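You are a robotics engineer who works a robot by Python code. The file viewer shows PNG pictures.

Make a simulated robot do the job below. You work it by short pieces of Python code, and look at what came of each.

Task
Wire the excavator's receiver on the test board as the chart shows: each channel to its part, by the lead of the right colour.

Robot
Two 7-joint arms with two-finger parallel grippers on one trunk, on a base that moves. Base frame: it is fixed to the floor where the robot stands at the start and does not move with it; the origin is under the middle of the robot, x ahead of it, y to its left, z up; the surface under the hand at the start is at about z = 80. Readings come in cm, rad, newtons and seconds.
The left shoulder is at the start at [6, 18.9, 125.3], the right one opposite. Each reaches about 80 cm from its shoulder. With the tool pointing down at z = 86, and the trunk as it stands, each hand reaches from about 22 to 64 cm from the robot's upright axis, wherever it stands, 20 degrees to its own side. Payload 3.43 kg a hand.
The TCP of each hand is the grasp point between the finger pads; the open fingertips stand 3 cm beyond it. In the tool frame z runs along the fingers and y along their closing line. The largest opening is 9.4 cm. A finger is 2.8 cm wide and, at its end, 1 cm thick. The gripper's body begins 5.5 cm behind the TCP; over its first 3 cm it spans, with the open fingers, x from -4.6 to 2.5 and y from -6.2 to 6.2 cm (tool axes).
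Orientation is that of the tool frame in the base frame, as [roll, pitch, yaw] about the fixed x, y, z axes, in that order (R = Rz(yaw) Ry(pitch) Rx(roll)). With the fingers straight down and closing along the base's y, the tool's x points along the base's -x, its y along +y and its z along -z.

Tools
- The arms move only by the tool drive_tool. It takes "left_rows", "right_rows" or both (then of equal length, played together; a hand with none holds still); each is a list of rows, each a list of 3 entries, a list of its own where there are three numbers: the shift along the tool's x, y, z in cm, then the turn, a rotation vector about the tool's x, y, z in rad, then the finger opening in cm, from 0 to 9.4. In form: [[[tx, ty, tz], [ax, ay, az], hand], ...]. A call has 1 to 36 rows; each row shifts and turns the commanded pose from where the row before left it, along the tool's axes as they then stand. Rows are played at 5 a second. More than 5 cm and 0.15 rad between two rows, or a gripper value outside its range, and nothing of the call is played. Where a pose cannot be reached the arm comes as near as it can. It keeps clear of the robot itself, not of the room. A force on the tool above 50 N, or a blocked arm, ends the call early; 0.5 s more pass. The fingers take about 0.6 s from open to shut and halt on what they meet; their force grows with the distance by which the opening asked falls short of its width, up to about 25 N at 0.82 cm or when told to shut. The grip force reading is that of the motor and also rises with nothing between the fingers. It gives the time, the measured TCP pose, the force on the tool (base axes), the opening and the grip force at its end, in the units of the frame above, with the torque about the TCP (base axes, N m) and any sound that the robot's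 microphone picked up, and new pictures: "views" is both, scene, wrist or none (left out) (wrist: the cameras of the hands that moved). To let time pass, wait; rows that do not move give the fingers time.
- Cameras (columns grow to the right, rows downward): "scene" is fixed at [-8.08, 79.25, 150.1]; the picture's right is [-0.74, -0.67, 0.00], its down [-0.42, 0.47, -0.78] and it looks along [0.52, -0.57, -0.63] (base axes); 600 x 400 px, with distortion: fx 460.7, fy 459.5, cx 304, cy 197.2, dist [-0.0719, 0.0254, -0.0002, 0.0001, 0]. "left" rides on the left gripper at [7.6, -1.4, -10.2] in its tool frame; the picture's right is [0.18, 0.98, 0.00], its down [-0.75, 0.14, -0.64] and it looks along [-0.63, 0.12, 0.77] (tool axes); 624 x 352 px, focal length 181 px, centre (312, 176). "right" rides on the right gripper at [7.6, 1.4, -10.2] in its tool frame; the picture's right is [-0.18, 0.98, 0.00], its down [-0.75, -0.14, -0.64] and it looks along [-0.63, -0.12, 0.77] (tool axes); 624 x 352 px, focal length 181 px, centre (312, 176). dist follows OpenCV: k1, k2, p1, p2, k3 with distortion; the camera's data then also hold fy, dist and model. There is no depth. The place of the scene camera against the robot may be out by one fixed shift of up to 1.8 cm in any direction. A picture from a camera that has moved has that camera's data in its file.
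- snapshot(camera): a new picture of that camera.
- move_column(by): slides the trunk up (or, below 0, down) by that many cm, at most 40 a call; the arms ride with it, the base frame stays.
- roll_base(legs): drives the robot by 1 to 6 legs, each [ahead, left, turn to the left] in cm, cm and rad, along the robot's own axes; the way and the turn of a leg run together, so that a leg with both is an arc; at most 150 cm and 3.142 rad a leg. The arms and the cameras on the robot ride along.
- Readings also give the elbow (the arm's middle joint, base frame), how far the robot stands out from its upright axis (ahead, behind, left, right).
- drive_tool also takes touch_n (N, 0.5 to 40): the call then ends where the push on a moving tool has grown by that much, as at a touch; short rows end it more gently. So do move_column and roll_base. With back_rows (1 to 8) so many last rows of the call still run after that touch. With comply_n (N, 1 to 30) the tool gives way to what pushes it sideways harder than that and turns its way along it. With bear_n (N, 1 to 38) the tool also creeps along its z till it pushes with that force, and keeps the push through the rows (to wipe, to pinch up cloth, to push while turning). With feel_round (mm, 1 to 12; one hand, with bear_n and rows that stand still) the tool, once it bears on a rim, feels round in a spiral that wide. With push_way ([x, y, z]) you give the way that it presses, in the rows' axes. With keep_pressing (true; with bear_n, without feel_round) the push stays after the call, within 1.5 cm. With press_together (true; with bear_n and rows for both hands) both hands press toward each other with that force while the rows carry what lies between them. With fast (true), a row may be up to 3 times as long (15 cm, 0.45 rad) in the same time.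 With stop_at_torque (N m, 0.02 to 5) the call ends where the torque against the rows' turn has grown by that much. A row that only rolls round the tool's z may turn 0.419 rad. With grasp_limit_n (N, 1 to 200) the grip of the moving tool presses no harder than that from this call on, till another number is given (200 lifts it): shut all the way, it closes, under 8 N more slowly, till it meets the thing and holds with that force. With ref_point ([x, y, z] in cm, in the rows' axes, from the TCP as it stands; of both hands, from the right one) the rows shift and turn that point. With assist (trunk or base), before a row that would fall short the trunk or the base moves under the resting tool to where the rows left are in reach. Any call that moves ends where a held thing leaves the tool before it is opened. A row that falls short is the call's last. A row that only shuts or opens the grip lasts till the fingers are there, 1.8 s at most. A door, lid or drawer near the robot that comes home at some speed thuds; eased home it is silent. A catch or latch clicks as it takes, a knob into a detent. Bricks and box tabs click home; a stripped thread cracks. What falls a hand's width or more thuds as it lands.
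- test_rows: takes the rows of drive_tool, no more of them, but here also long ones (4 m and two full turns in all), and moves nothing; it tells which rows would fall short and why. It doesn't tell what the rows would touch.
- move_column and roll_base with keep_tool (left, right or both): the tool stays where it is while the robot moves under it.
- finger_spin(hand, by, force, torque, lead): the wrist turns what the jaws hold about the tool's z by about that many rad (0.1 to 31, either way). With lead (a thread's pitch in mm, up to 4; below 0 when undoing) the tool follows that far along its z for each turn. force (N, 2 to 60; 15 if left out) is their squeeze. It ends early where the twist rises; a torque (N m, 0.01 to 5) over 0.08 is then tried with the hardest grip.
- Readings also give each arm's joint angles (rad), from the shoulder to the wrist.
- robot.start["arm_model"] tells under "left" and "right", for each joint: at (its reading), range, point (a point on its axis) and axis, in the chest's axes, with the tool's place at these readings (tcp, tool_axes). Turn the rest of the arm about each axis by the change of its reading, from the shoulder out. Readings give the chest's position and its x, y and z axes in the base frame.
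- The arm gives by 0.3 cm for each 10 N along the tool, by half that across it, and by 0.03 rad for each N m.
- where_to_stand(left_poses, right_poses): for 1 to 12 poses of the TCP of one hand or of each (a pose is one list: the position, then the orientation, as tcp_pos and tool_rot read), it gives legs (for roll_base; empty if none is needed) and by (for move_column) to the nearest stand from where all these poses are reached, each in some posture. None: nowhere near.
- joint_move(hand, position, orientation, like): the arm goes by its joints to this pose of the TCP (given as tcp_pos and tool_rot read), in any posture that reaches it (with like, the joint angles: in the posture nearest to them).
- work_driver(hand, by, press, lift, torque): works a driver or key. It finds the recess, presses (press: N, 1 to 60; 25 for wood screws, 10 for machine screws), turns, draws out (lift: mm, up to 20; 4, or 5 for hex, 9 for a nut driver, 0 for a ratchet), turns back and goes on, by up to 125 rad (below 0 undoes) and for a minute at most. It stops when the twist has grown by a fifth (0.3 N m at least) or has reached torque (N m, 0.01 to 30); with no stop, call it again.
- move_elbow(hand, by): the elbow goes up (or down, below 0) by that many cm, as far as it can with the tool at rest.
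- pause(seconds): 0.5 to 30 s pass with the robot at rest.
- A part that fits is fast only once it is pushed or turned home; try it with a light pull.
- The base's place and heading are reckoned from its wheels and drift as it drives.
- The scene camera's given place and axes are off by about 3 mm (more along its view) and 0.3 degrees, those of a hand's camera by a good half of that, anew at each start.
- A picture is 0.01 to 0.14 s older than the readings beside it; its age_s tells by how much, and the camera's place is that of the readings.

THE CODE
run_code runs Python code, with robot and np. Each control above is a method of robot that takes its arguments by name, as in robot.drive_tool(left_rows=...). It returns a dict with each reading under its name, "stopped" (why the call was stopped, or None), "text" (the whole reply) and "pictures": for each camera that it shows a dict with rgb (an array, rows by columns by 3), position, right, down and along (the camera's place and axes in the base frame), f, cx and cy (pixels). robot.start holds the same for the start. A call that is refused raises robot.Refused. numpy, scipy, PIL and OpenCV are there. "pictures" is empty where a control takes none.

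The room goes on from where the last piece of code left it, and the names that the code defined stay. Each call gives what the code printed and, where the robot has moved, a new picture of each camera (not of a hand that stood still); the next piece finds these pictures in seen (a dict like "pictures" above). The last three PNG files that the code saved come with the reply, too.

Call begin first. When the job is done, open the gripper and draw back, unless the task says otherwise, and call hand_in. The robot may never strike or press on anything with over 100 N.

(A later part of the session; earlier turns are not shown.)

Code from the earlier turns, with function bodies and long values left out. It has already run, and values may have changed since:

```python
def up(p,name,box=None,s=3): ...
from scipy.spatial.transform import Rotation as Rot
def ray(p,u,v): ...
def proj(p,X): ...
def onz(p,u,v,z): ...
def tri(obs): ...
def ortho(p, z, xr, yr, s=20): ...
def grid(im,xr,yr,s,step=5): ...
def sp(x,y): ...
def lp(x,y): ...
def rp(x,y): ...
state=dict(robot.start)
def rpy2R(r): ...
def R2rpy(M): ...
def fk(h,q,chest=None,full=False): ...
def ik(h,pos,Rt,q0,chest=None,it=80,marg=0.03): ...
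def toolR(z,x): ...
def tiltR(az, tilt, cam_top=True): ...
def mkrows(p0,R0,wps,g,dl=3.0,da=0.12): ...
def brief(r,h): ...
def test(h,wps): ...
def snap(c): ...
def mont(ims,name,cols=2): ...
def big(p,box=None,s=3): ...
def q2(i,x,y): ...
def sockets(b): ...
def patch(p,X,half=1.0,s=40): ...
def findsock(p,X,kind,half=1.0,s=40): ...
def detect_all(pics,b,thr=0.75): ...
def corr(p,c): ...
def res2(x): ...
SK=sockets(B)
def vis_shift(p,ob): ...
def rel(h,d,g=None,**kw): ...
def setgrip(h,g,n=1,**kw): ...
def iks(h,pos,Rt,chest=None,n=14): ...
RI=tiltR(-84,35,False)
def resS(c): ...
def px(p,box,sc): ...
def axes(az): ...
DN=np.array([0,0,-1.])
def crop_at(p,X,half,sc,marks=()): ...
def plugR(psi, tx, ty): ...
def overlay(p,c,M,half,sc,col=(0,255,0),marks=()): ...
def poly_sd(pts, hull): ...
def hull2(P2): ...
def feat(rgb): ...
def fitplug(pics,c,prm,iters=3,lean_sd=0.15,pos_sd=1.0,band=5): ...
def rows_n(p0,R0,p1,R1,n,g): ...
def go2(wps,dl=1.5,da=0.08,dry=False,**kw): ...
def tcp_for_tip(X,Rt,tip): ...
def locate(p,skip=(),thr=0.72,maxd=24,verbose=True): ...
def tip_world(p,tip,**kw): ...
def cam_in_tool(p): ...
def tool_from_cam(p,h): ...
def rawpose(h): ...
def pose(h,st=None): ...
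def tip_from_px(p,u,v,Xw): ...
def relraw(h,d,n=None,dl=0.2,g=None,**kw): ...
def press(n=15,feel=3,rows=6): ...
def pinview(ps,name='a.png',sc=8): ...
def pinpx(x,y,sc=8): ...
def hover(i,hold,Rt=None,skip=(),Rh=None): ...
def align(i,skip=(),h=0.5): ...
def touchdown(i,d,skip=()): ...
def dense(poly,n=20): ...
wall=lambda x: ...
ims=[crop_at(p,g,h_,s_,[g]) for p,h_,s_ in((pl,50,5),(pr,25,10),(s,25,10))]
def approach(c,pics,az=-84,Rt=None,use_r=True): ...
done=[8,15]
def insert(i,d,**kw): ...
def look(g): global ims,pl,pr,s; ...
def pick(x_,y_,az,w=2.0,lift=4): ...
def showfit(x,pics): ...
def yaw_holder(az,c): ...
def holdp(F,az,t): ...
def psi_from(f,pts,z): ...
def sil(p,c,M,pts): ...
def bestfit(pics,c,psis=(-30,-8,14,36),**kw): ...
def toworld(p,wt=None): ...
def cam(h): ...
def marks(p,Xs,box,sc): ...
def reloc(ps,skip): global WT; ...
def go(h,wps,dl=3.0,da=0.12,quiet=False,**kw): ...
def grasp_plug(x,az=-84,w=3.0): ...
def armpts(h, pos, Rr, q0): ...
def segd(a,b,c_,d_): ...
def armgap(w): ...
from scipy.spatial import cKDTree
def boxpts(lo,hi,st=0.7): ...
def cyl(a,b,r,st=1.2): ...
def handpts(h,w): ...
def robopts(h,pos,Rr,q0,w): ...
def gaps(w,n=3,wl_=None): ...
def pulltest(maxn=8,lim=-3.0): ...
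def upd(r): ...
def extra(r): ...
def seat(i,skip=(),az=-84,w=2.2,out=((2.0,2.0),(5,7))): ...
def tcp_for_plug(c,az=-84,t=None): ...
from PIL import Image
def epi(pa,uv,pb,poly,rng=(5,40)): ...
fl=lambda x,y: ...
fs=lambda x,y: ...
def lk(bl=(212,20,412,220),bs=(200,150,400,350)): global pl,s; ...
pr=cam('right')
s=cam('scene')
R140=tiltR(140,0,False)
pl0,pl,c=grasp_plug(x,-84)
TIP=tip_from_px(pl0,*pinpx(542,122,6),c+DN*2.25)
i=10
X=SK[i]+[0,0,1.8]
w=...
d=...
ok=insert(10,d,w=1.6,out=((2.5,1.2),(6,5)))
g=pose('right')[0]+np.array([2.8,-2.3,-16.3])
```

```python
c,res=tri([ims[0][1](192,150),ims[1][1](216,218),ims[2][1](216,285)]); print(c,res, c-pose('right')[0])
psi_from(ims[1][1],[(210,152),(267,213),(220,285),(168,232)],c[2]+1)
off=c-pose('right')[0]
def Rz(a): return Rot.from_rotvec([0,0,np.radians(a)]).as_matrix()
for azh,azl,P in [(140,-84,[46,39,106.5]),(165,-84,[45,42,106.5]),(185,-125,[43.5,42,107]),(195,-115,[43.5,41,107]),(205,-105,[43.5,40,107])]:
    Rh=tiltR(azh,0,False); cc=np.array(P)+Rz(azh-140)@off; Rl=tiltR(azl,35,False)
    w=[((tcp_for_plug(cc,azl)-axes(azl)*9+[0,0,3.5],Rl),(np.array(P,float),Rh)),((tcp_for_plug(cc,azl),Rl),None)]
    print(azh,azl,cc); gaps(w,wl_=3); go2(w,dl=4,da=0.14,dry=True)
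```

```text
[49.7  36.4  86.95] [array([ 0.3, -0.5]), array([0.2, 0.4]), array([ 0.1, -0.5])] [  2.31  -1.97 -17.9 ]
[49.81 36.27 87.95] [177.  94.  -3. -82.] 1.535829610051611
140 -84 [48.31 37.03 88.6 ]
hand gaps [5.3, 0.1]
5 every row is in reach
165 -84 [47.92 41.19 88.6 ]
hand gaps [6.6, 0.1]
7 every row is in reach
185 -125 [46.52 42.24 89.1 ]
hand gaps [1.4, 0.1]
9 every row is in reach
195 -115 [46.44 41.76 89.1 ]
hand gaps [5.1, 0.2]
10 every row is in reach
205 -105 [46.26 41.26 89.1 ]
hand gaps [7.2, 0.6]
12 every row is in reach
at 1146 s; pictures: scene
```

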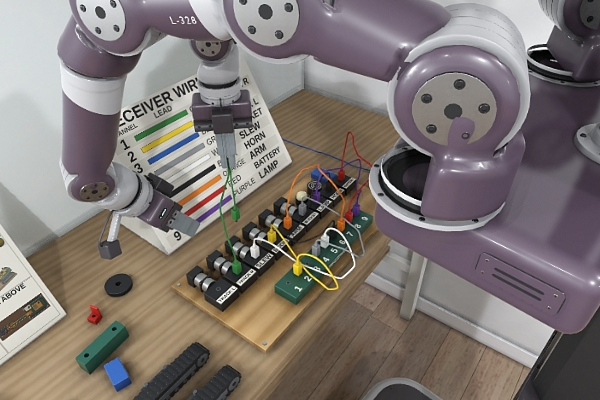

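```python
def lean(Rm,a,dirdeg):
    # fingers lean toward world direction dirdeg by a degrees
    u=axes(dirdeg); ax=np.cross(DN,u)
    return Rot.from_rotvec(ax*np.radians(a)).as_matrix()@Rm
def legpts(F,azh,i):
    a=F+axes(azh)*1.4+[0,0,0.2]; b=a+axes(azh)*3.0+[0,0,-1.5]; e=SK[i]+[0,0,3.6]; c_=e+[0,0,7]
    t=np.linspace(0,1,40)[:,None]
    return (1-t)**3*a+3*(1-t)**2*t*b+3*(1-t)*t**2*c_+t**3*e
ql,qr=state['left_joint angles'],state['right_joint angles']
def evalc(F,azh,ln,azl,t,off,az0,i):
    Rh=lean(tiltR(azh,0,False),ln,azl+180); P=F-3*Rh[:,2]
    cc=F+[0,0,3]+Rz(azh-az0)@off; Rl=tiltR(azl,t,False); pL=tcp_for_plug(cc,azl,t)
    q1,A_=robopts('left',pL,Rl,ql,3); q2,C_=robopts('right',P,Rh,qr,.3)
    tr=cKDTree(A_); L=legpts(F,azh,i)
    return round(tr.query(C_)[0].min(),1),round(tr.query(L)[0].min(),1),round(np.linalg.norm(np.diff(L,axis=0),axis=1).sum(),1),np.round(q1[4:],2),np.round(q2[4:],2)
for azh,azl in [(140,-84),(150,-84),(140,-98),(195,-115),(205,-105)]:
  for F in ([46,39,103],[45,41,103]):
    for ln in (0,12):
      for t in (35,48):
        print(azh,azl,F,ln,t,evalc(np.array(F,float),azh,ln,azl,t,off,140,10))
```

```text
140 -84 [46, 39, 103] 0 35 (np.float64(0.1), np.float64(0.2), np.float64(18.3), array([-1.95, -0.66,  0.44]), array([ 0.  ,  0.8 , -1.77]))
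140 -84 [46, 39, 103] 0 48 (np.float64(2.6), np.float64(0.1), np.float64(18.3), array([-1.92, -0.9 ,  0.36]), array([ 0.  ,  0.8 , -1.77]))
140 -84 [46, 39, 103] 12 35 (np.float64(0.2), np.float64(0.2), np.float64(18.3), array([-1.95, -0.66,  0.44]), array([ 0.31,  0.64, -2.1 ]))
140 -84 [46, 39, 103] 12 48 (np.float64(3.0), np.float64(0.1), np.float64(18.3), array([-1.92, -0.9 ,  0.36]), array([ 0.31,  0.64, -2.1 ]))
140 -84 [45, 41, 103] 0 35 (np.float64(0.1), np.float64(0.1), np.float64(17.6), array([-1.96, -0.67,  0.4 ]), array([ 0.  ,  0.82, -1.73]))
140 -84 [45, 41, 103] 0 48 (np.float64(2.6), np.float64(0.1), np.float64(17.6), array([-1.95, -0.91,  0.33]), array([ 0.  ,  0.82, -1.73]))
140 -84 [45, 41, 103] 12 35 (np.float64(0.2), np.float64(0.1), np.float64(17.6), array([-1.96, -0.67,  0.4 ]), array([ 0.31,  0.64, -2.05]))
140 -84 [45, 41, 103] 12 48 (np.float64(3.0), np.float64(0.1), np.float64(17.6), array([-1.95, -0.91,  0.33]), array([ 0.31,  0.64, -2.05]))
150 -84 [46, 39, 103] 0 35 (np.float64(0.1), np.float64(0.2), np.float64(18.3), array([-1.97, -0.67,  0.46]), array([ 0.  ,  0.8 , -1.95]))
150 -84 [46, 39, 103] 0 48 (np.float64(2.9), np.float64(0.2), np.float64(18.3), array([-1.93, -0.91,  0.38]), array([ 0.  ,  0.8 , -1.95]))
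150 -84 [46, 39, 103] 12 35 (np.float64(0.2), np.float64(0.2), np.float64(18.3), array([-1.97, -0.67,  0.46]), array([ 0.31,  0.64, -2.28]))
150 -84 [46, 39, 103] 12 48 (np.float64(3.2), np.float64(0.2), np.float64(18.3), array([-1.93, -0.91,  0.38]), array([ 0.31,  0.64, -2.28]))
150 -84 [45, 41, 103] 0 35 (np.float64(0.2), np.float64(0.1), np.float64(17.6), array([-1.98, -0.67,  0.42]), array([ 0.  ,  0.82, -1.91]))
150 -84 [45, 41, 103] 0 48 (np.float64(2.9), np.float64(0.1), np.float64(17.6), array([-1.97, -0.92,  0.35]), array([ 0.  ,  0.82, -1.91]))
150 -84 [45, 41, 103] 12 35 (np.float64(0.2), np.float64(0.1), np.float64(17.6), array([-1.98, -0.67,  0.42]), array([ 0.31,  0.64, -2.23]))
150 -84 [45, 41, 103] 12 48 (np.float64(3.2), np.float64(0.1), np.float64(17.6), array([-1.97, -0.92,  0.35]), array([ 0.31,  0.64, -2.23]))
140 -98 [46, 39, 103] 0 35 (np.float64(0.2), np.float64(0.3), np.float64(18.3), array([-2.24, -0.78,  0.54]), array([ 0.  ,  0.8 , -1.77]))
140 -98 [46, 39, 103] 0 48 (np.float64(2.5), np.float64(1.1), np.float64(18.3), array([-2.2 , -1.05,  0.49]), array([ 0.  ,  0.8 , -1.77]))
140 -98 [46, 39, 103] 12 35 (np.float64(0.5), np.float64(0.3), np.float64(18.3), array([-2.24, -0.78,  0.54]), array([ 0.29,  0.56, -2.08]))
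140 -98 [46, 39, 103] 12 48 (np.float64(3.4), np.float64(1.1), np.float64(18.3), array([-2.2 , -1.05,  0.49]), array([ 0.29,  0.56, -2.08]))
140 -98 [45, 41, 103] 0 35 (np.float64(0.1), np.float64(0.2), np.float64(17.6), array([-2.25, -0.78,  0.49]), array([ 0.  ,  0.82, -1.73]))
140 -98 [45, 41, 103] 0 48 (np.float64(2.2), np.float64(0.7), np.float64(17.6), array([-2.22, -1.05,  0.45]), array([ 0.  ,  0.82, -1.73]))
140 -98 [45, 41, 103] 12 35 (np.float64(0.5), np.float64(0.2), np.float64(17.6), array([-2.25, -0.78,  0.49]), array([ 0.28,  0.56, -2.03]))
140 -98 [45, 41, 103] 12 48 (np.float64(3.4), np.float64(0.7), np.float64(17.6), array([-2.22, -1.05,  0.45]), array([ 0.28,  0.56, -2.03]))
195 -115 [46, 39, 103] 0 35 (np.float64(0.2), np.float64(4.0), np.float64(18.7), array([-2.54, -1.03,  0.57]), array([-0.  ,  0.8 , -2.73]))
195 -115 [46, 39, 103] 0 48 (np.float64(2.2), np.float64(5.5), np.float64(18.7), array([-2.49, -1.43,  0.63]), array([-0.  ,  0.8 , -2.73]))
195 -115 [46, 39, 103] 12 35 (np.float64(1.9), np.float64(4.0), np.float64(18.7), array([-2.54, -1.03,  0.57]), array([ 0.22,  0.48, -2.97]))
195 -115 [46, 39, 103] 12 48 (np.float64(3.7), np.float64(5.5), np.float64(18.7), array([-2.49, -1.43,  0.63]), array([ 0.22,  0.48, -2.97]))
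195 -115 [45, 41, 103] 0 35 (np.float64(0.1), np.float64(4.5), np.float64(17.9), array([-2.56, -1.01,  0.52]), array([-0.  ,  0.82, -2.69]))
195 -115 [45, 41, 103] 0 48 (np.float64(1.7), np.float64(4.9), np.float64(17.9), array([-2.51, -1.39,  0.57]), array([-0.  ,  0.82, -2.69]))
195 -115 [45, 41, 103] 12 35 (np.float64(1.7), np.float64(4.5), np.float64(17.9), array([-2.56, -1.01,  0.52]), array([ 0.2 ,  0.49, -2.9 ]))
195 -115 [45, 41, 103] 12 48 (np.float64(3.3), np.float64(4.9), np.float64(17.9), array([-2.51, -1.39,  0.57]), array([ 0.2 ,  0.49, -2.9 ]))
205 -105 [46, 39, 103] 0 35 (np.float64(0.7), np.float64(3.2), np.float64(18.9), array([-2.42, -0.91,  0.56]), array([ 0.  ,  0.8 , -2.91]))
205 -105 [46, 39, 103] 0 48 (np.float64(3.5), np.float64(4.6), np.float64(18.9), array([-2.37, -1.21,  0.56]), array([ 0.  ,  0.8 , -2.91]))
205 -105 [46, 39, 103] 12 35 (np.float64(3.2), np.float64(3.2), np.float64(18.9), array([-2.42, -0.91,  0.56]), array([ 0.11,  0.91, -2.97]))
205 -105 [46, 39, 103] 12 48 (np.float64(5.5), np.float64(4.6), np.float64(18.9), array([-2.37, -1.21,  0.56]), array([ 0.11,  0.91, -2.97]))
205 -105 [45, 41, 103] 0 35 (np.float64(0.3), np.float64(3.8), np.float64(17.9), array([-2.44, -0.9 ,  0.52]), array([ 0.  ,  0.82, -2.87]))
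205 -105 [45, 41, 103] 0 48 (np.float64(3.1), np.float64(4.6), np.float64(17.9), array([-2.4 , -1.21,  0.52]), array([ 0.  ,  0.82, -2.87]))
205 -105 [45, 41, 103] 12 35 (np.float64(3.0), np.float64(3.8), np.float64(17.9), array([-2.44, -0.9 ,  0.52]), array([ 0.14,  0.91, -2.97]))
205 -105 [45, 41, 103] 12 48 (np.float64(5.2), np.float64(4.6), np.float64(17.9), array([-2.4 , -1.21,  0.52]), array([ 0.14,  0.91, -2.97]))
at 1146 s; pictures: none, as the robot has not moved
```

```python
TI=48.; azl=-112; Rl=tiltR(azl,TI,False); Rh=tiltR(198,0,False); P=np.array([45,40.5,106.3])
cc=P+Rz(58)@off; print(cc)
tg=tcp_for_plug(cc,azl)-axes(azl)*9+np.array([0,0,3])
w=[((np.array([49,53,96]),tiltR(-98,42,False)),(np.array([46,39.5,105.8]),tiltR(170,0,False))),((tg,Rl),(P,Rh))]
print(tg)
if gaps(w,wl_=4)>2.5 and go2(w,dl=0.6,da=0.04,dry=True):
    r=go2(w,dl=0.6,da=0.04,touch_n=4)
    upd(robot.pause(seconds=3)); look(cc)
```

```text
[47.89 41.41 88.4 ]
[51.88 51.29 93.64]
hand gaps [8.5, 7.1]
26 left hand would fall short: row 24, 25, 26 (row 24: the arm is stretched; short by 0.4 cm and 0.017 rad; the last pose is in reach with the trunk moved by -10.0 cm; with assist the robot looks for a place from which the rows are in reach)
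at 1146 s; pictures: scene
```

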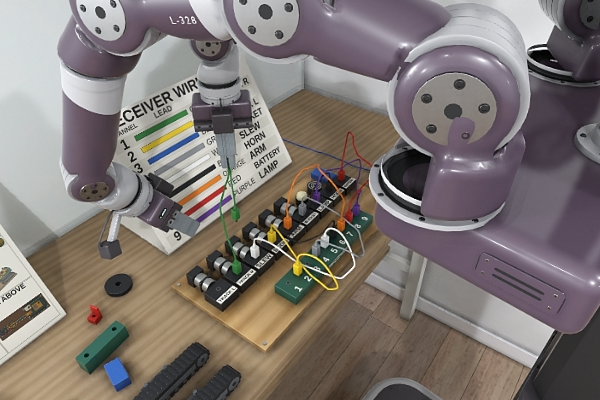

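```python
TI=46.; azl=-108; Rl=tiltR(azl,TI,False); Rh=tiltR(201,0,False); P=np.array([44,41,106.5])
cc=P+Rz(61)@off; print(cc)
tg=tcp_for_plug(cc,azl)-axes(azl)*7+np.array([0,0,3])
w=[((np.array([48,52,96]),tiltR(-98,42,False)),(np.array([45.5,39.5,105.8]),tiltR(170,0,False))),((tg,Rl),(P,Rh))]
print(tg)
w2=w+[((tcp_for_plug(cc,azl)-axes(azl)*3.5,Rl),None),((tcp_for_plug(cc,azl),Rl),None)]
if gaps(w2,wl_=4)>1.5 and go2(w2,dl=1.5,da=0.08,dry=True):
    r=go2(w,dl=0.6,da=0.04,touch_n=4)
    upd(robot.pause(seconds=3)); look(cc)
```

```text
[46.84 42.06 88.6 ]
[49.49 50.23 93.88]
hand gaps [8.2, 6.6, 4.4, 2.2]
21 every row is in reach
left t1152 stop: None pos [49.82 50.16 93.75] F [ 0.3 -1.1 -0.2] w 4.0 0.1 q [ 0.37  1.73 -0.04  0.68 -2.55 -1.38  0.58]
right t1152 stop: None pos [ 44.08  40.73 106.38] F [-1.3  0.3  0. ] w 0.18 25.4 q [-0.72  0.95  0.34  1.06 -0.    0.79 -2.78]
at 1155 s; pictures: scene, right, left, a.png
```

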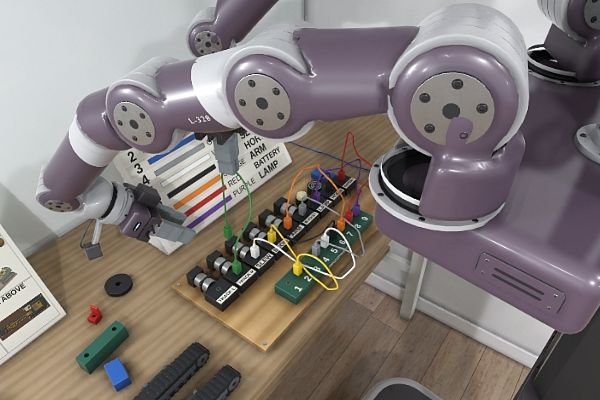

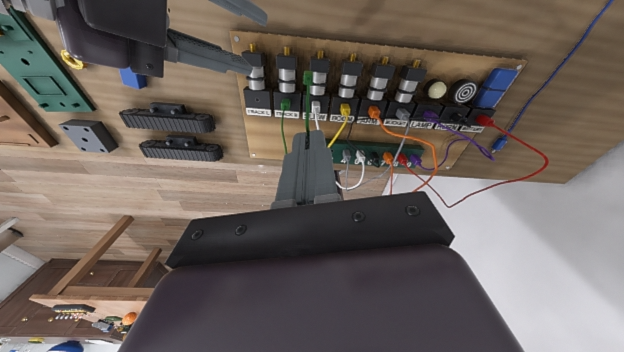

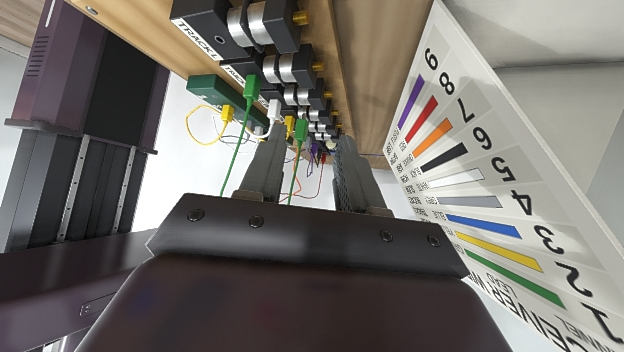

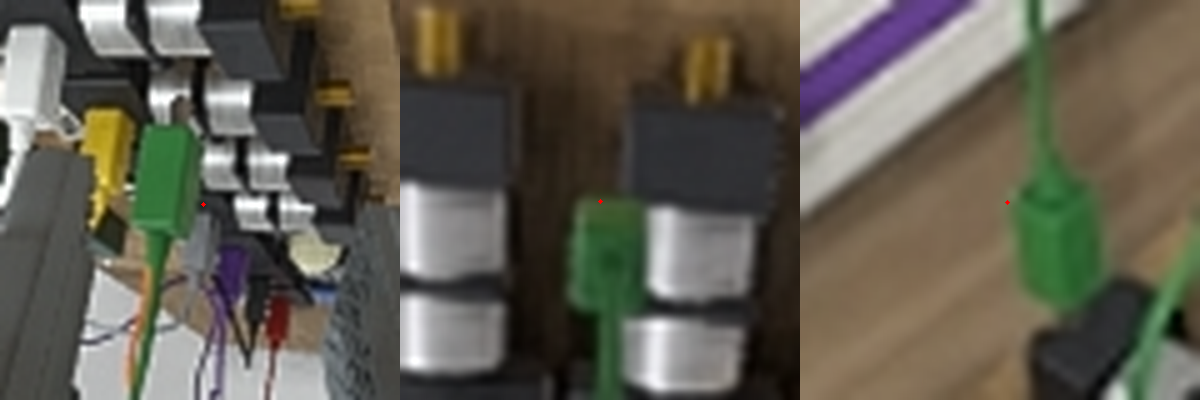

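```python
c,res=tri([ims[0][1](166,180),ims[1][1](207,255),ims[2][1](258,243)]); print(c,res, c-pose('right')[0])
psi_from(ims[1][1],[(176,200),(247,202),(243,310),(169,307)],c[2]+1)
upd(robot.pause(seconds=4)); look(c)
x=bestfit([pl,pr],c,psis=(-45,-20,5,25)); print(x)
```

```text
[45.83 41.78 87.97] [array([ 0.5, -0.1]), array([0. , 0.8]), array([-0.2, -0. ])] [  1.88   0.77 -18.37]
[46.13 41.79 88.97] [ -81. -172.   99.    5.] 7.796533402872676
  fit [45.72 41.81 88.03  3.87] [ 2.56 -2.04] [(4, 10.2), (4, 10.3), (-86, 10.4), (-63, 13.1)]
[45.72 41.81 88.03  3.87  0.04 -0.04]
at 1159 s; pictures: scene, a.png
```

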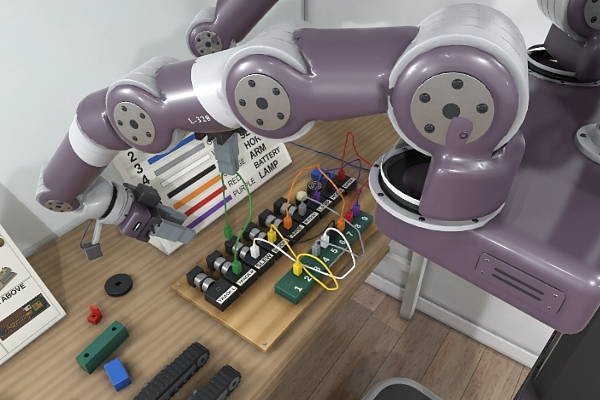

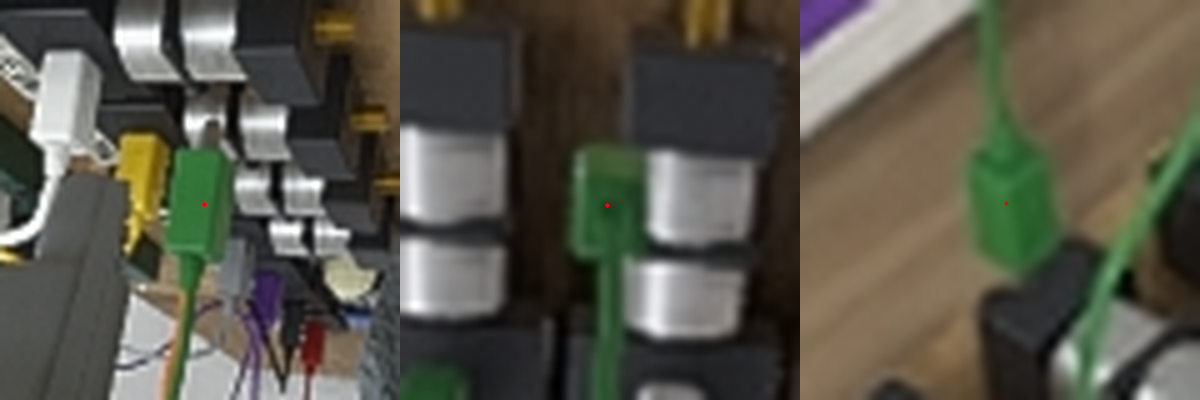

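```python
c=x[:3].copy(); pR,RR=pose('right'); off=c-pR; F=pR+3*RR[:,2]
ql,qr=state['left_joint angles'],state['right_joint angles']
for azh,azl,t in [(201,-84,46),(201,-96,46),(201,-96,50),(188,-104,46),(188,-104,50),(180,-108,48)]:
    print(azh,azl,t,evalc(F,azh,0,azl,t,off,201,10))
mont([big(pr,(260,40,360,180),5),big(s,(200,130,280,290),4.375)],'a.png',2)
```

```text
201 -84 46 (np.float64(4.5), np.float64(2.1), np.float64(18.0), array([-1.99, -0.88,  0.3 ]), array([ 0.  ,  0.8 , -2.78]))
201 -96 46 (np.float64(3.6), np.float64(2.6), np.float64(18.0), array([-2.23, -0.98,  0.39]), array([ 0.  ,  0.8 , -2.78]))
201 -96 50 (np.float64(4.5), np.float64(2.6), np.float64(18.0), array([-2.23, -1.07,  0.39]), array([ 0.  ,  0.8 , -2.78]))
188 -104 46 (np.float64(2.6), np.float64(3.1), np.float64(17.9), array([-2.35, -1.07,  0.44]), array([ 0.  ,  0.8 , -2.56]))
188 -104 50 (np.float64(3.2), np.float64(3.1), np.float64(17.9), array([-2.35, -1.17,  0.44]), array([ 0.  ,  0.8 , -2.56]))
180 -108 48 (np.float64(1.9), np.float64(3.3), np.float64(17.9), array([-2.4 , -1.17,  0.45]), array([ 0.  ,  0.8 , -2.42]))
at 1159 s; pictures: a.png
```

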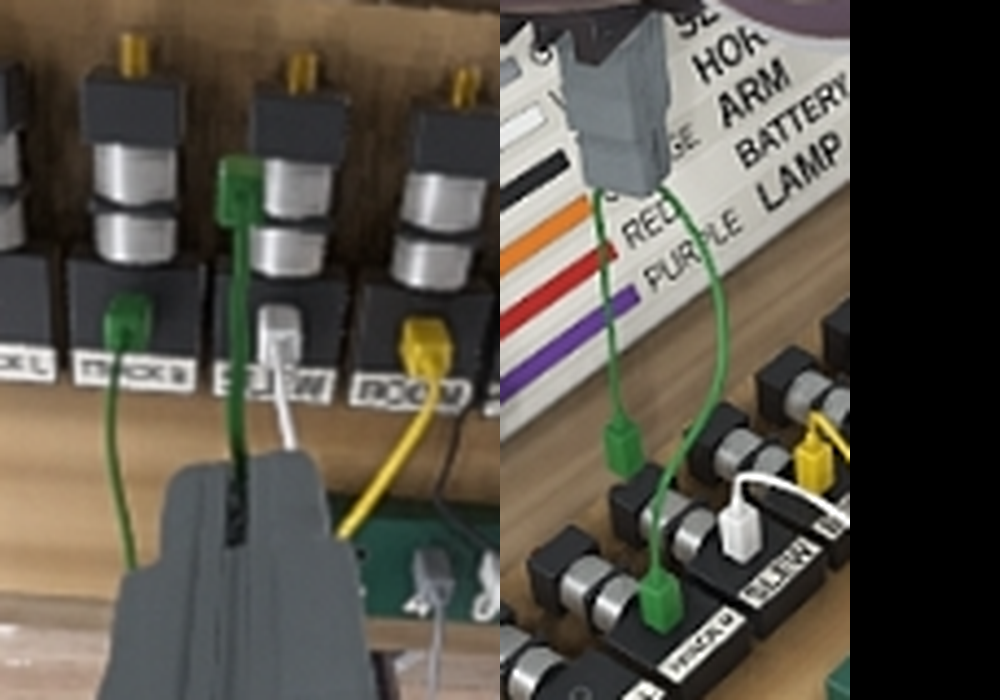

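```python
azl=-92; Rl=tiltR(azl,TI,False)
w=[((tcp_for_plug(c,azl)-axes(azl)*6+[0,0,1.5],Rl),None),((tcp_for_plug(c,azl)-axes(azl)*3.5,Rl),None),((tcp_for_plug(c,azl),Rl),None)]
if gaps(w,wl_=4)>1.5:
    go('left',[w[0][0]],dl=0.8,da=0.05,touch_n=4)
    pl=cam('left'); pr=cam('right')
    x=approach(c,[pl,pr],azl,Rl); print(x)
```

```text
hand gaps [7.4, 6.7, 4.0]
left t1161 stop: None pos [46.09 48.94 91.98] F [0.3 0.  0.3] w 4.0 0.1 q [ 0.43  1.47  0.2   1.07 -2.29 -1.03  0.41]
  fit [45.74 41.75 88.02  7.22] [ 1.7  -2.29] [(7, 7.7), (7, 7.8), (-3, 9.9), (-3, 10.0)]
left t1162 stop: None pos [46.31 46.55 89.89] F [-0.4 -0.2  0.4] w 4.0 0.0 q [ 0.38  1.51  0.21  1.04 -2.24 -1.    0.4 ]
  fit [45.71 41.74 88.01  6.38] [ 1.46 -1.18] [(6, 12.9), (6, 13.0), (-2, 15.4), (-2, 15.5)]
[45.71 41.74 88.01  6.38  0.03 -0.02]
at 1162 s; pictures: scene, left, a.png
```

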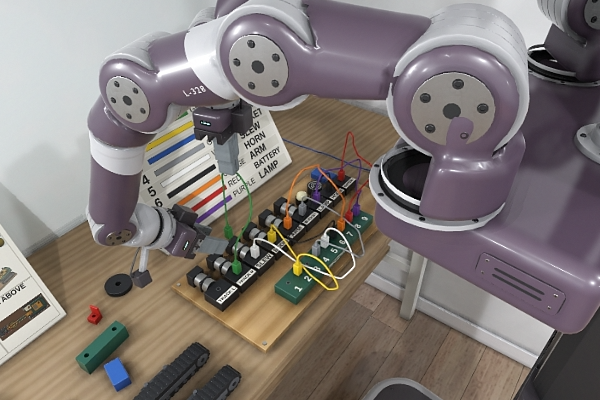

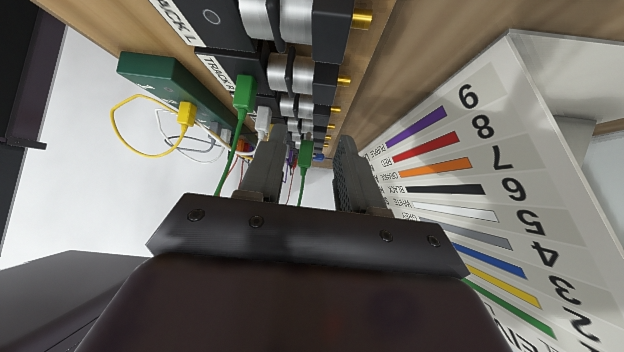

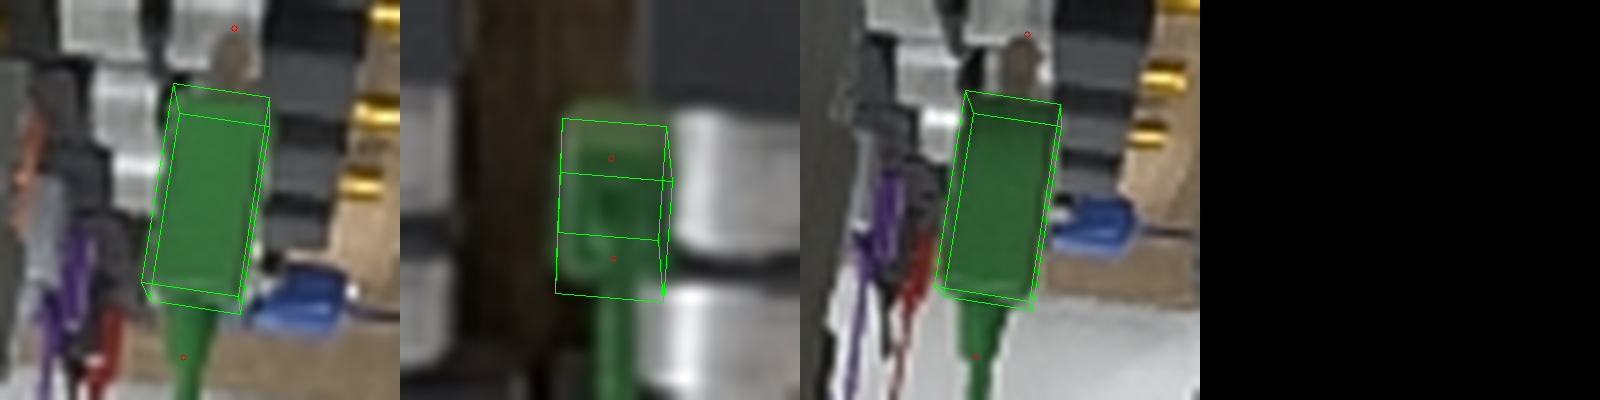

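```python
pl0,pl,c=grasp_plug(x,azl)
```

```text
offset [ 0.07 -0.01 -0.14] lateral 0.07
left t1164 stop: None pos [45.82 43.12 90.3 ] F [-0.7 -0.5 -0.5] w 1.8 0.0 q [ 0.3   1.45  0.26  1.12 -2.15 -0.94  0.37]
left t1165 stop: None pos [45.84 43.14 90.3 ] F [ 0.   0.3 -0.7] w 1.21 25.0 q [ 0.3   1.45  0.26  1.12 -2.15 -0.93  0.36]
pin expected [556.2   82.43]
at 1165 s; pictures: scene, left, b.png
```

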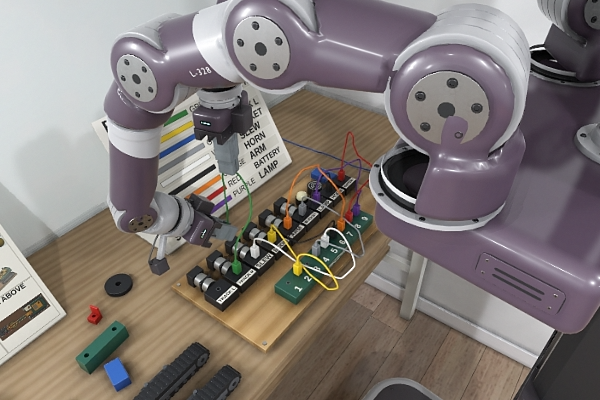

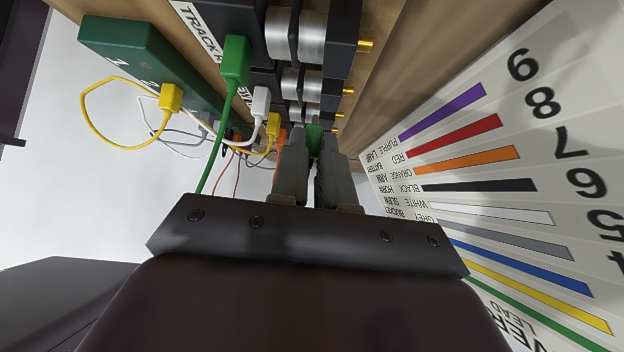

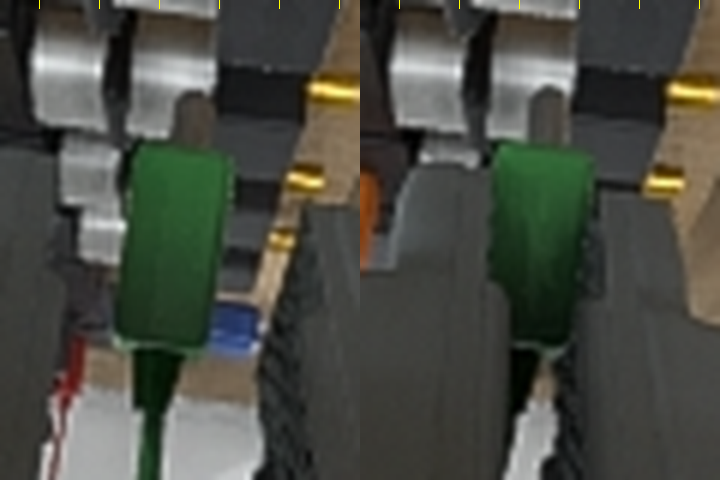

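```python
TIP=tip_from_px(pl0,*pinpx(548,84,6),c+DN*2.25); print(TIP)
pR,RR=pose('right'); R175=tiltR(180,0,False)
w=[(None,(pR+np.array([-0.5,-1.5,-1.0]),R175))]
gaps(w,wl_=1.3)
go('right',[w[0][1]],dl=0.5,da=0.04,touch_n=3)
setgrip('right',2.5,3)
pR,RR=pose('right')
go('right',[(pR+np.array([0,-1.5,5]),RR),(pR+np.array([2,-20,8]),tiltR(130,0,False))],dl=1.0,da=0.08,touch_n=4)
s=cam('scene'); mont([big(s,(160,120,360,320),4)],'a.png',1)
```

```text
[ 2.21 -0.04  4.39]
hand gaps [4.6]
right t1168 stop: None pos [ 43.55  39.26 105.33] F [ 0.2 -0.2  0.4] w 0.17 24.7 q [-0.7   0.92  0.38  1.11 -0.    0.73 -2.44]
right t1169 stop: None pos [ 43.47  39.14 105.3 ] F [-0.9 -1.   0.3] w 2.5 0.1 q [-0.7   0.91  0.39  1.12 -0.    0.72 -2.43]
right t1179 stop: None pos [ 45.35  19.1  113.37] F [ 0.2  0.  -0.2] w 2.5 0.0 q [-0.29  0.47  0.5   1.52 -0.    0.64 -1.97]
at 1179 s; pictures: scene, right, a.png
```

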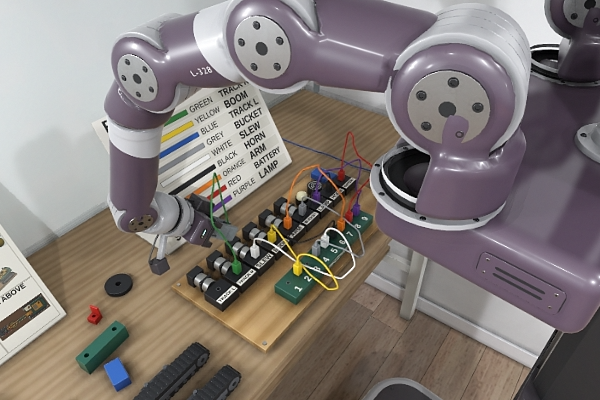

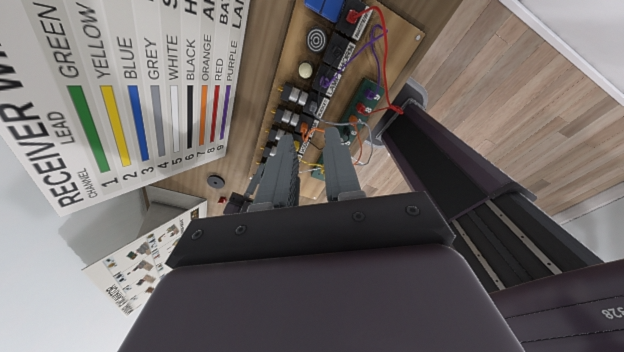

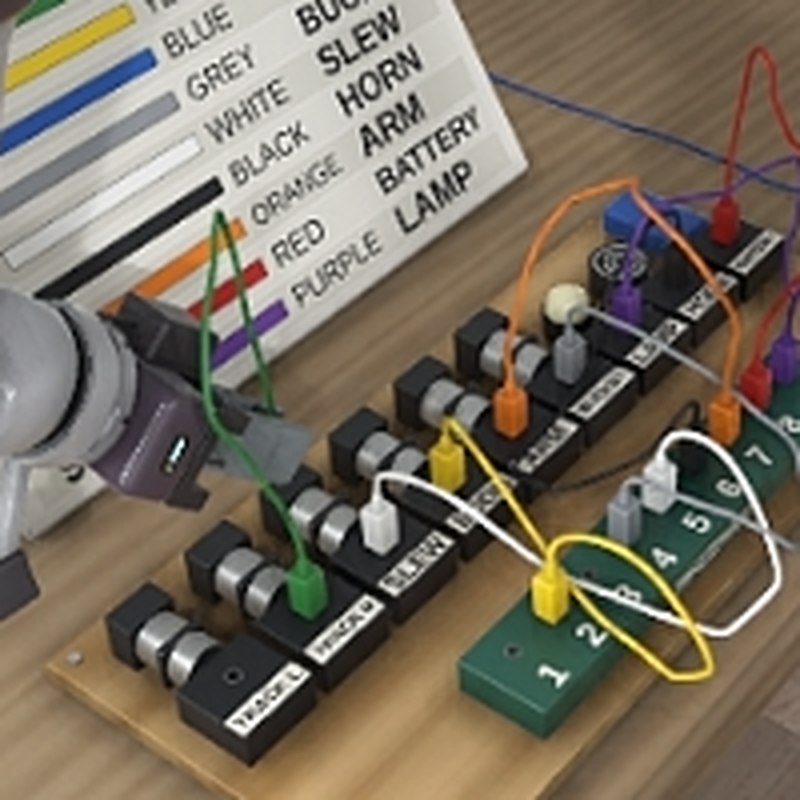

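```python
R46=tiltR(-84,46,False)
wp=[(tcp_for_tip(np.array(X_),R_,TIP),R_) for X_,R_ in (([46,49,88.5],Rl),([41,53,89],R46),([34,51,88],R46),([31.0,46,86.0],R46))]
test('left',wp)
r=go('left',wp,dl=0.8,touch_n=3); lk(bs=(160,150,360,350))
```

```text
every row is in reach
left t1191 stop: None pos [31.06 47.42 90.36] F [-0.2  0.1 -0.1] w 1.21 25.1 q [ 0.62  1.21  0.59  1.48 -1.98 -0.74 -0.16]
at 1192 s; pictures: scene, left, a.png
```

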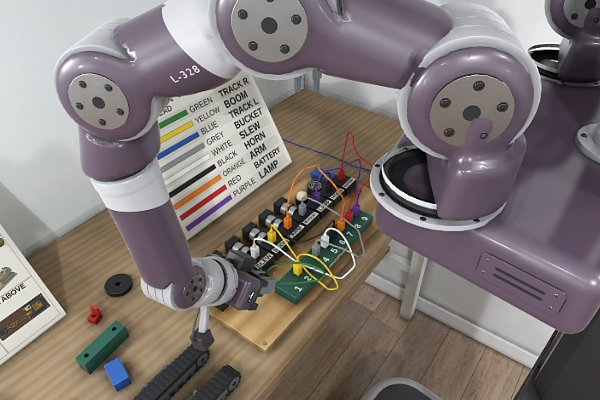

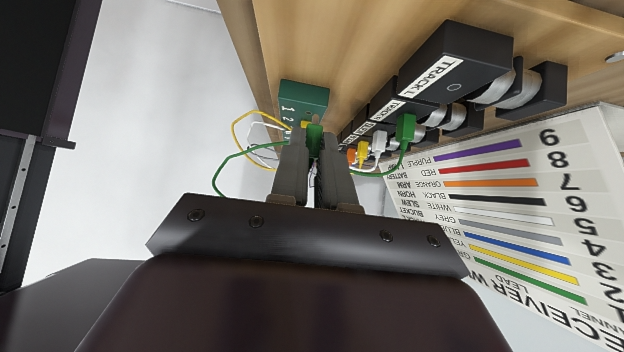

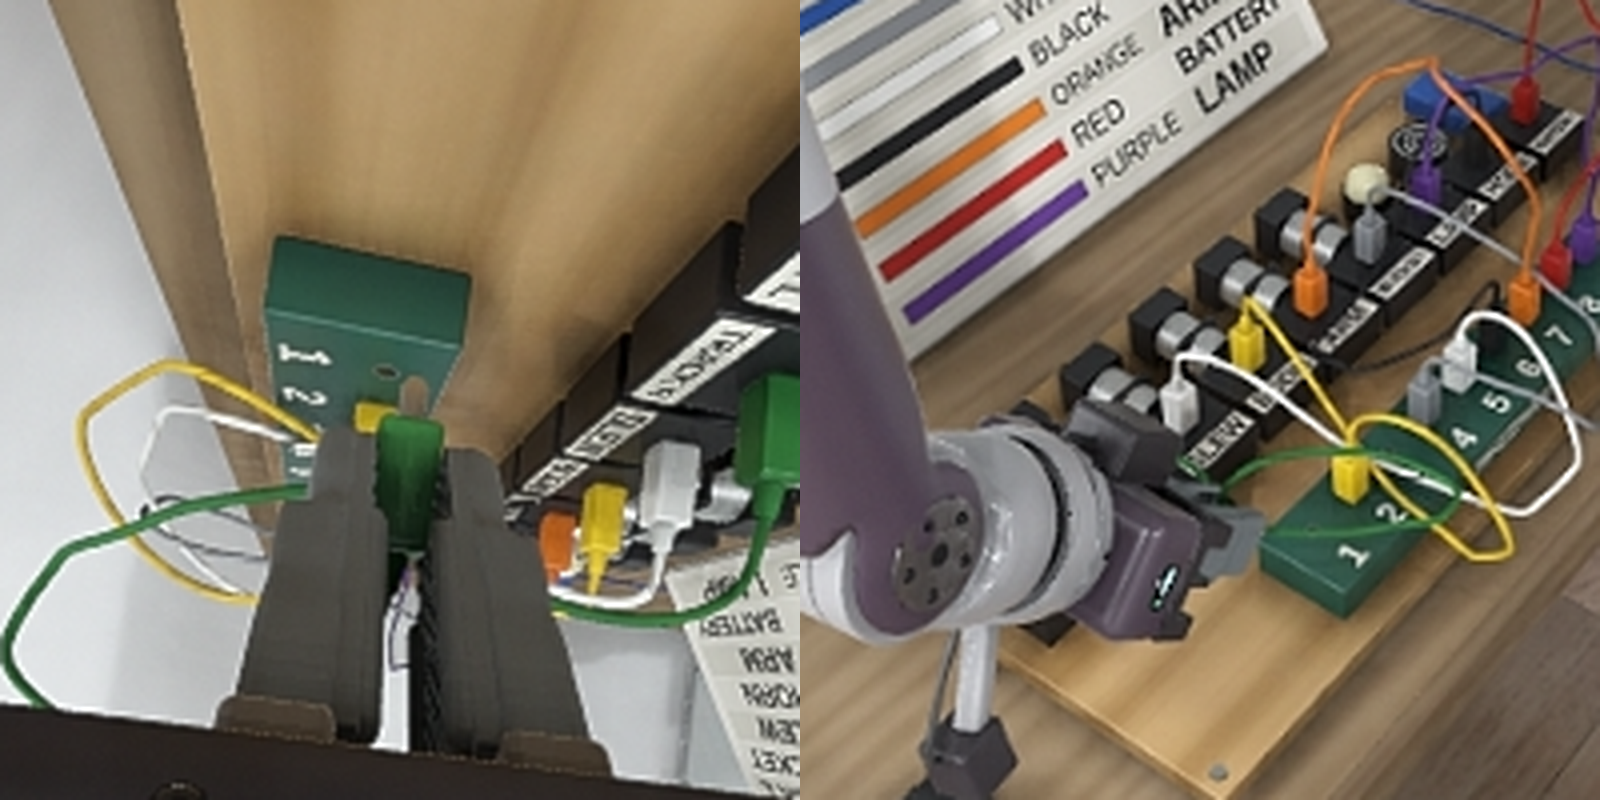

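```python
wp=[(tcp_for_tip(np.array(X_),R46,TIP),R46) for X_ in ([30.9,46,84.1],[31.35,40.3,84.1])]
r=go('left',wp,dl=0.4,touch_n=3); lk()
```

```text
left t1196 stop: None pos [31.35 41.84 88.73] F [0.2 0.9 0.2] w 1.21 25.1 q [ 0.45  1.22  0.68  1.44 -1.71 -0.75 -0.28]
at 1196 s; pictures: scene, left, a.png
```

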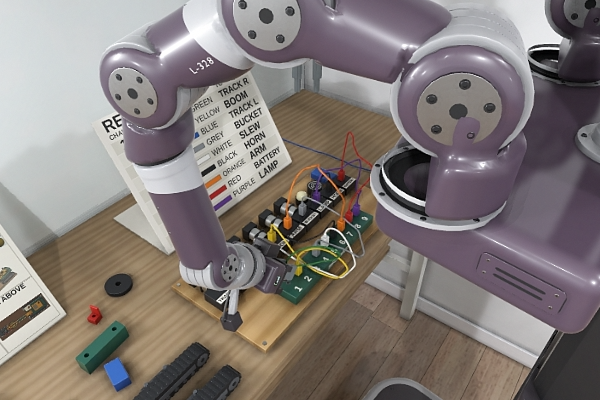

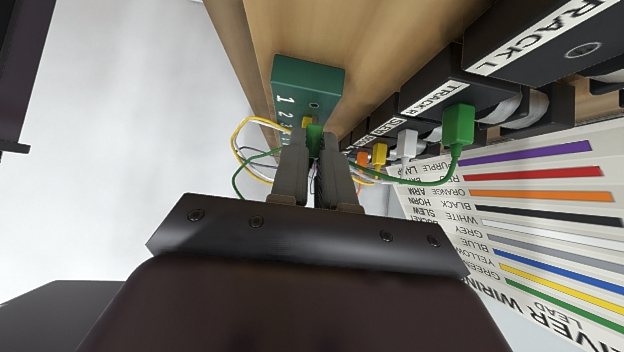

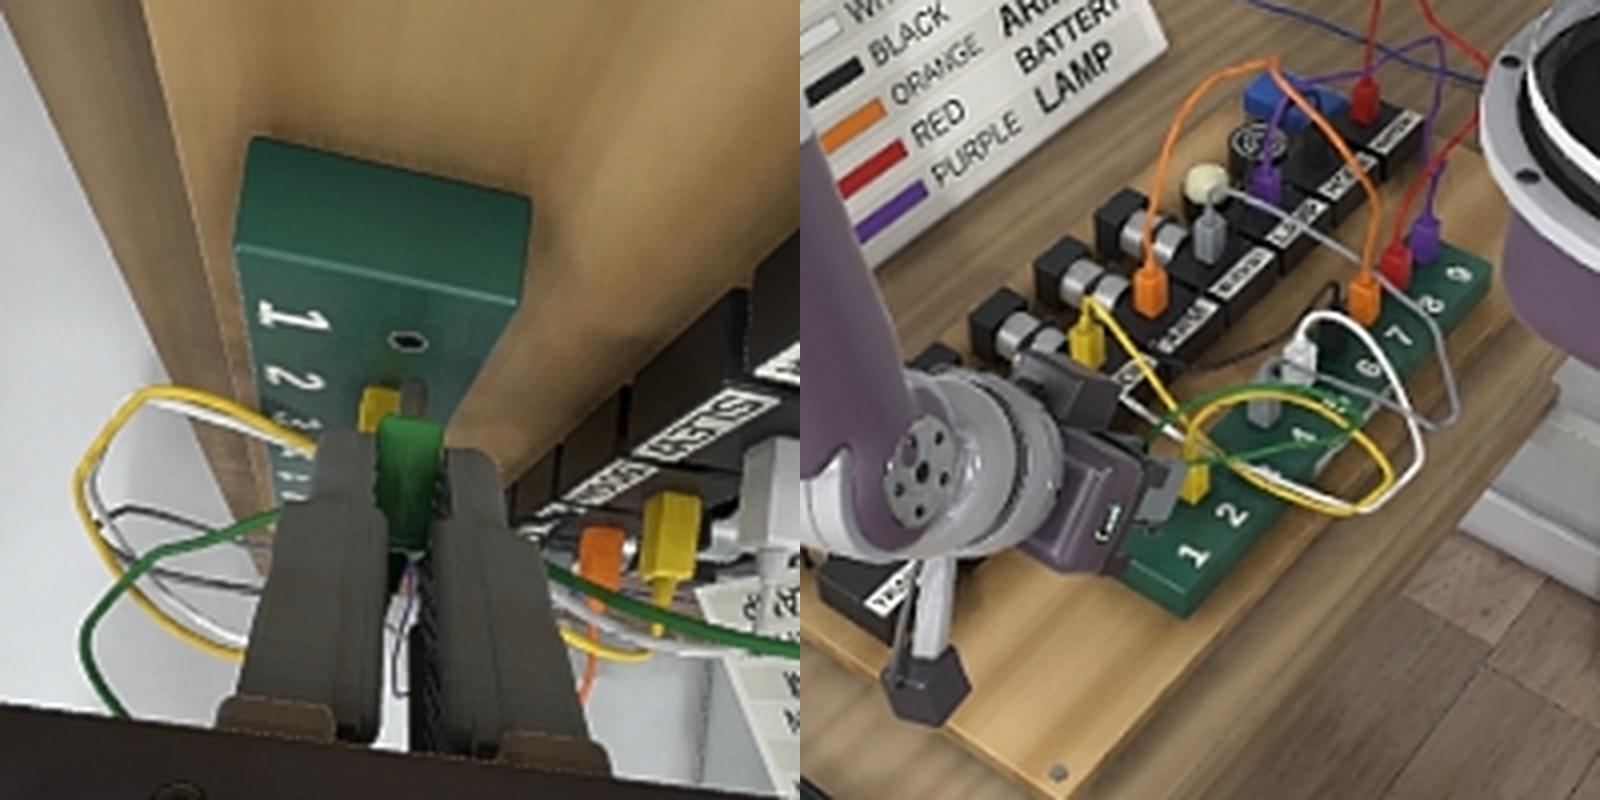

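```python
d=align(0,done,h=0.3)
ok=insert(0,d,w=2.2,out=((2.5,1.5),(6,5))); print(ok,done)
```

```text
seen [(0, 0.87)] rms 0.02
 tip by readings [31.44 40.33 84.12] by picture [31.5  40.41 83.96]
left t1197 stop: None pos [31.2  41.67 88.5 ] F [-0.1  0.1 -0.4] w 1.21
 seen [(0, 0.86)] rms 0.02
 tip by readings [31.33 40.06 83.86] by picture [31.28 40.1  83.75]
left to go [ 0.08  0.05 -0.58]
left t1197 stop: None pos [31.12 41.73 88.58] F [0.2 0.5 0.1] w 1.21
left t1200 stop: stopped in row 8 (left hand): the force on the tool changed by as much pos [31.06 41.83 87.96] F [-2.   1.7 -0.5] w 1.21
no sockets seen
socket - tip [ 0.17 -0.07 -0.14]
   !! 1203.5 heard: snap
t1204 stop: stopped in row 6 (left hand): it sank and bears again, or is held from two sides; the commanded pose is now the measured one pos [30.98 42.02 86.85] F [-0.4 -0.7 -0.7] w 1.21
   >> ['the left tool went since the first touch: [-0.02, 0.21, -0.71]']
no sockets seen
socket - tip [ 0.21 -0.03  0.88]
t1204 stop: None pos [31.1  42.03 86.8 ] F [-2.1 -0.2  6.2] w 1.21
left t1206 stop: None pos [31.19 41.99 86.96] F [ 0.2 -0.2 -0.3] w 2.21 0.1 q [ 0.48  1.34  0.64  1.36 -1.79 -0.81 -0.24]
left t1208 stop: None pos [30.85 44.54 88.11] F [ 0.1  0.  -0.1] w 2.21
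True [8, 15, 17, 7, 16, 5, 6, 13, 14, 3, 11, 4, 12, 1, 10, 0]
at 1211 s; pictures: scene, left, a.png
```

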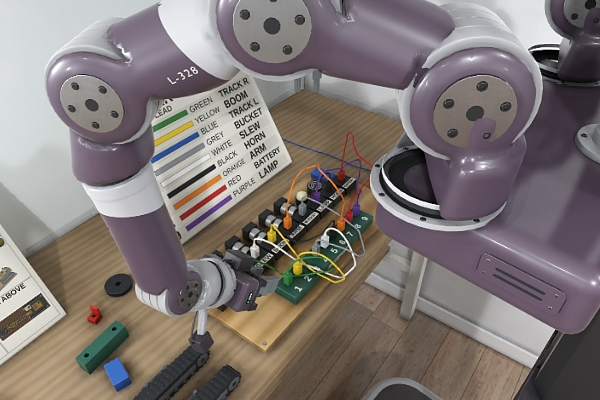

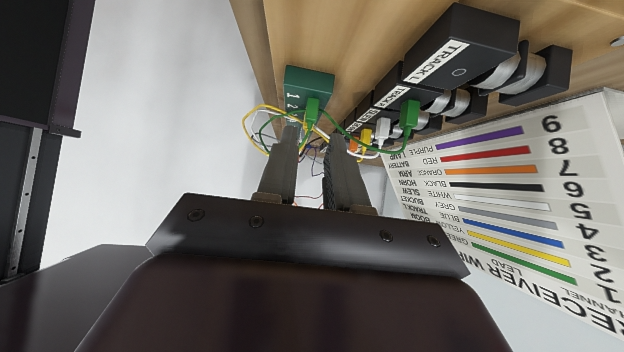

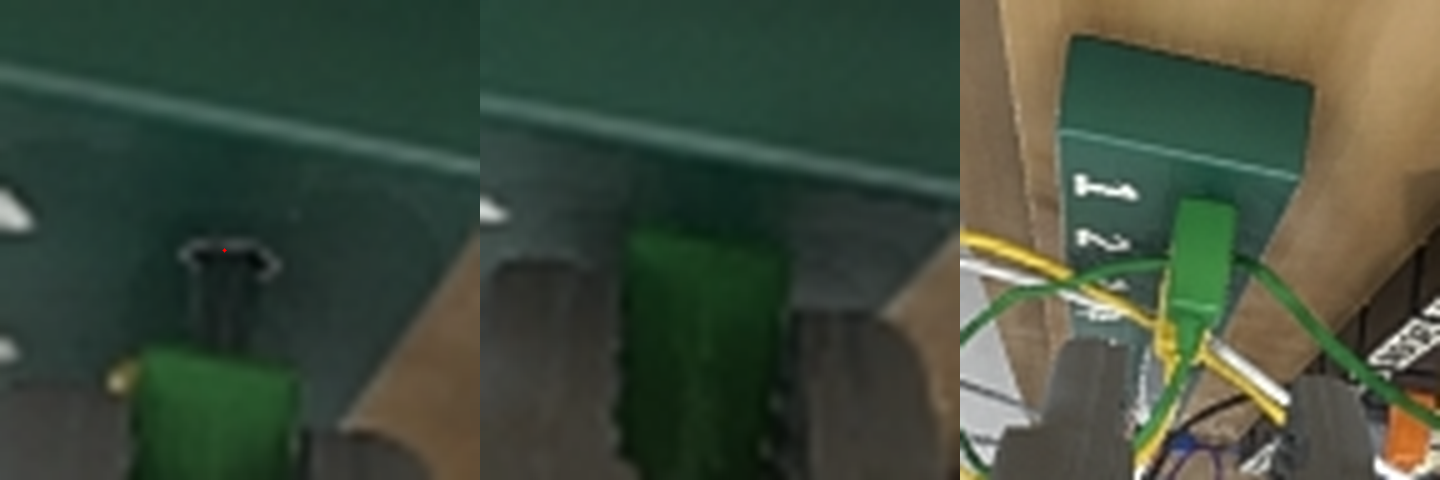

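```python
TI=35.
go('left',[(np.array([31,49,95]),RI,4.0),(np.array([40,57,101]),RI,4.0)],dl=1.2,touch_n=3)
Rv=tiltR(96,0,False)
test('right',[([42,30,108],Rv),([31.5,38.5,101],Rv)])
gaps([(None,(np.array([42,30,108.]),Rv)),(None,(np.array([31.5,38.5,101]),Rv))],wl_=4)
```

```text
left t1218 stop: None pos [ 40.07  56.68 100.77] F [-0.2  0.3 -0.3] w 4.02 0.1 q [ 0.61  1.    0.3   1.55 -2.35 -0.78  0.36]
every row is in reach
hand gaps [21.4, 11.3]
at 1218 s; pictures: scene, left
```

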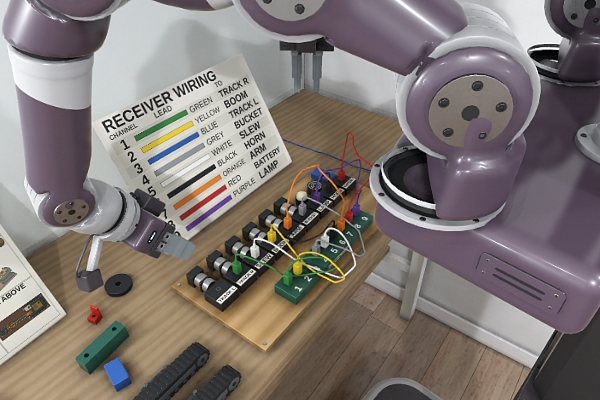

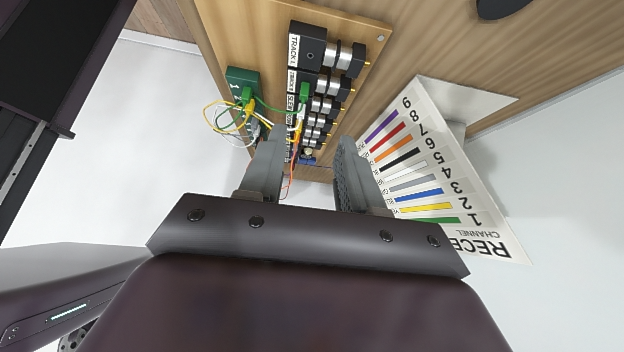

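```python
go('right',[([42,30,108],Rv,9.3),([31.0,38.5,104],Rv),([31.0,38.5,98],Rv)],dl=1.5,touch_n=4)
pr=cam('right'); s=cam('scene'); pl=cam('left')
mont([big(pr,(232,0,392,160),5),big(s,(250,215,370,335),800/120)],'a.png',2)
im=grid(ortho(pr,85.5,(22,44),(28,48),40),(22,44),(28,48),40,step=2); Image.fromarray(im).save('b.png')
```

```text
right t1232 stop: None pos [30.89 38.32 97.94] F [-0.7 -0.2  0.1] w 9.3 0.1 q [-0.89  0.81  0.62  1.36 -0.01  0.34 -0.77]
at 1232 s; pictures: scene, right, a.png, b.png
```

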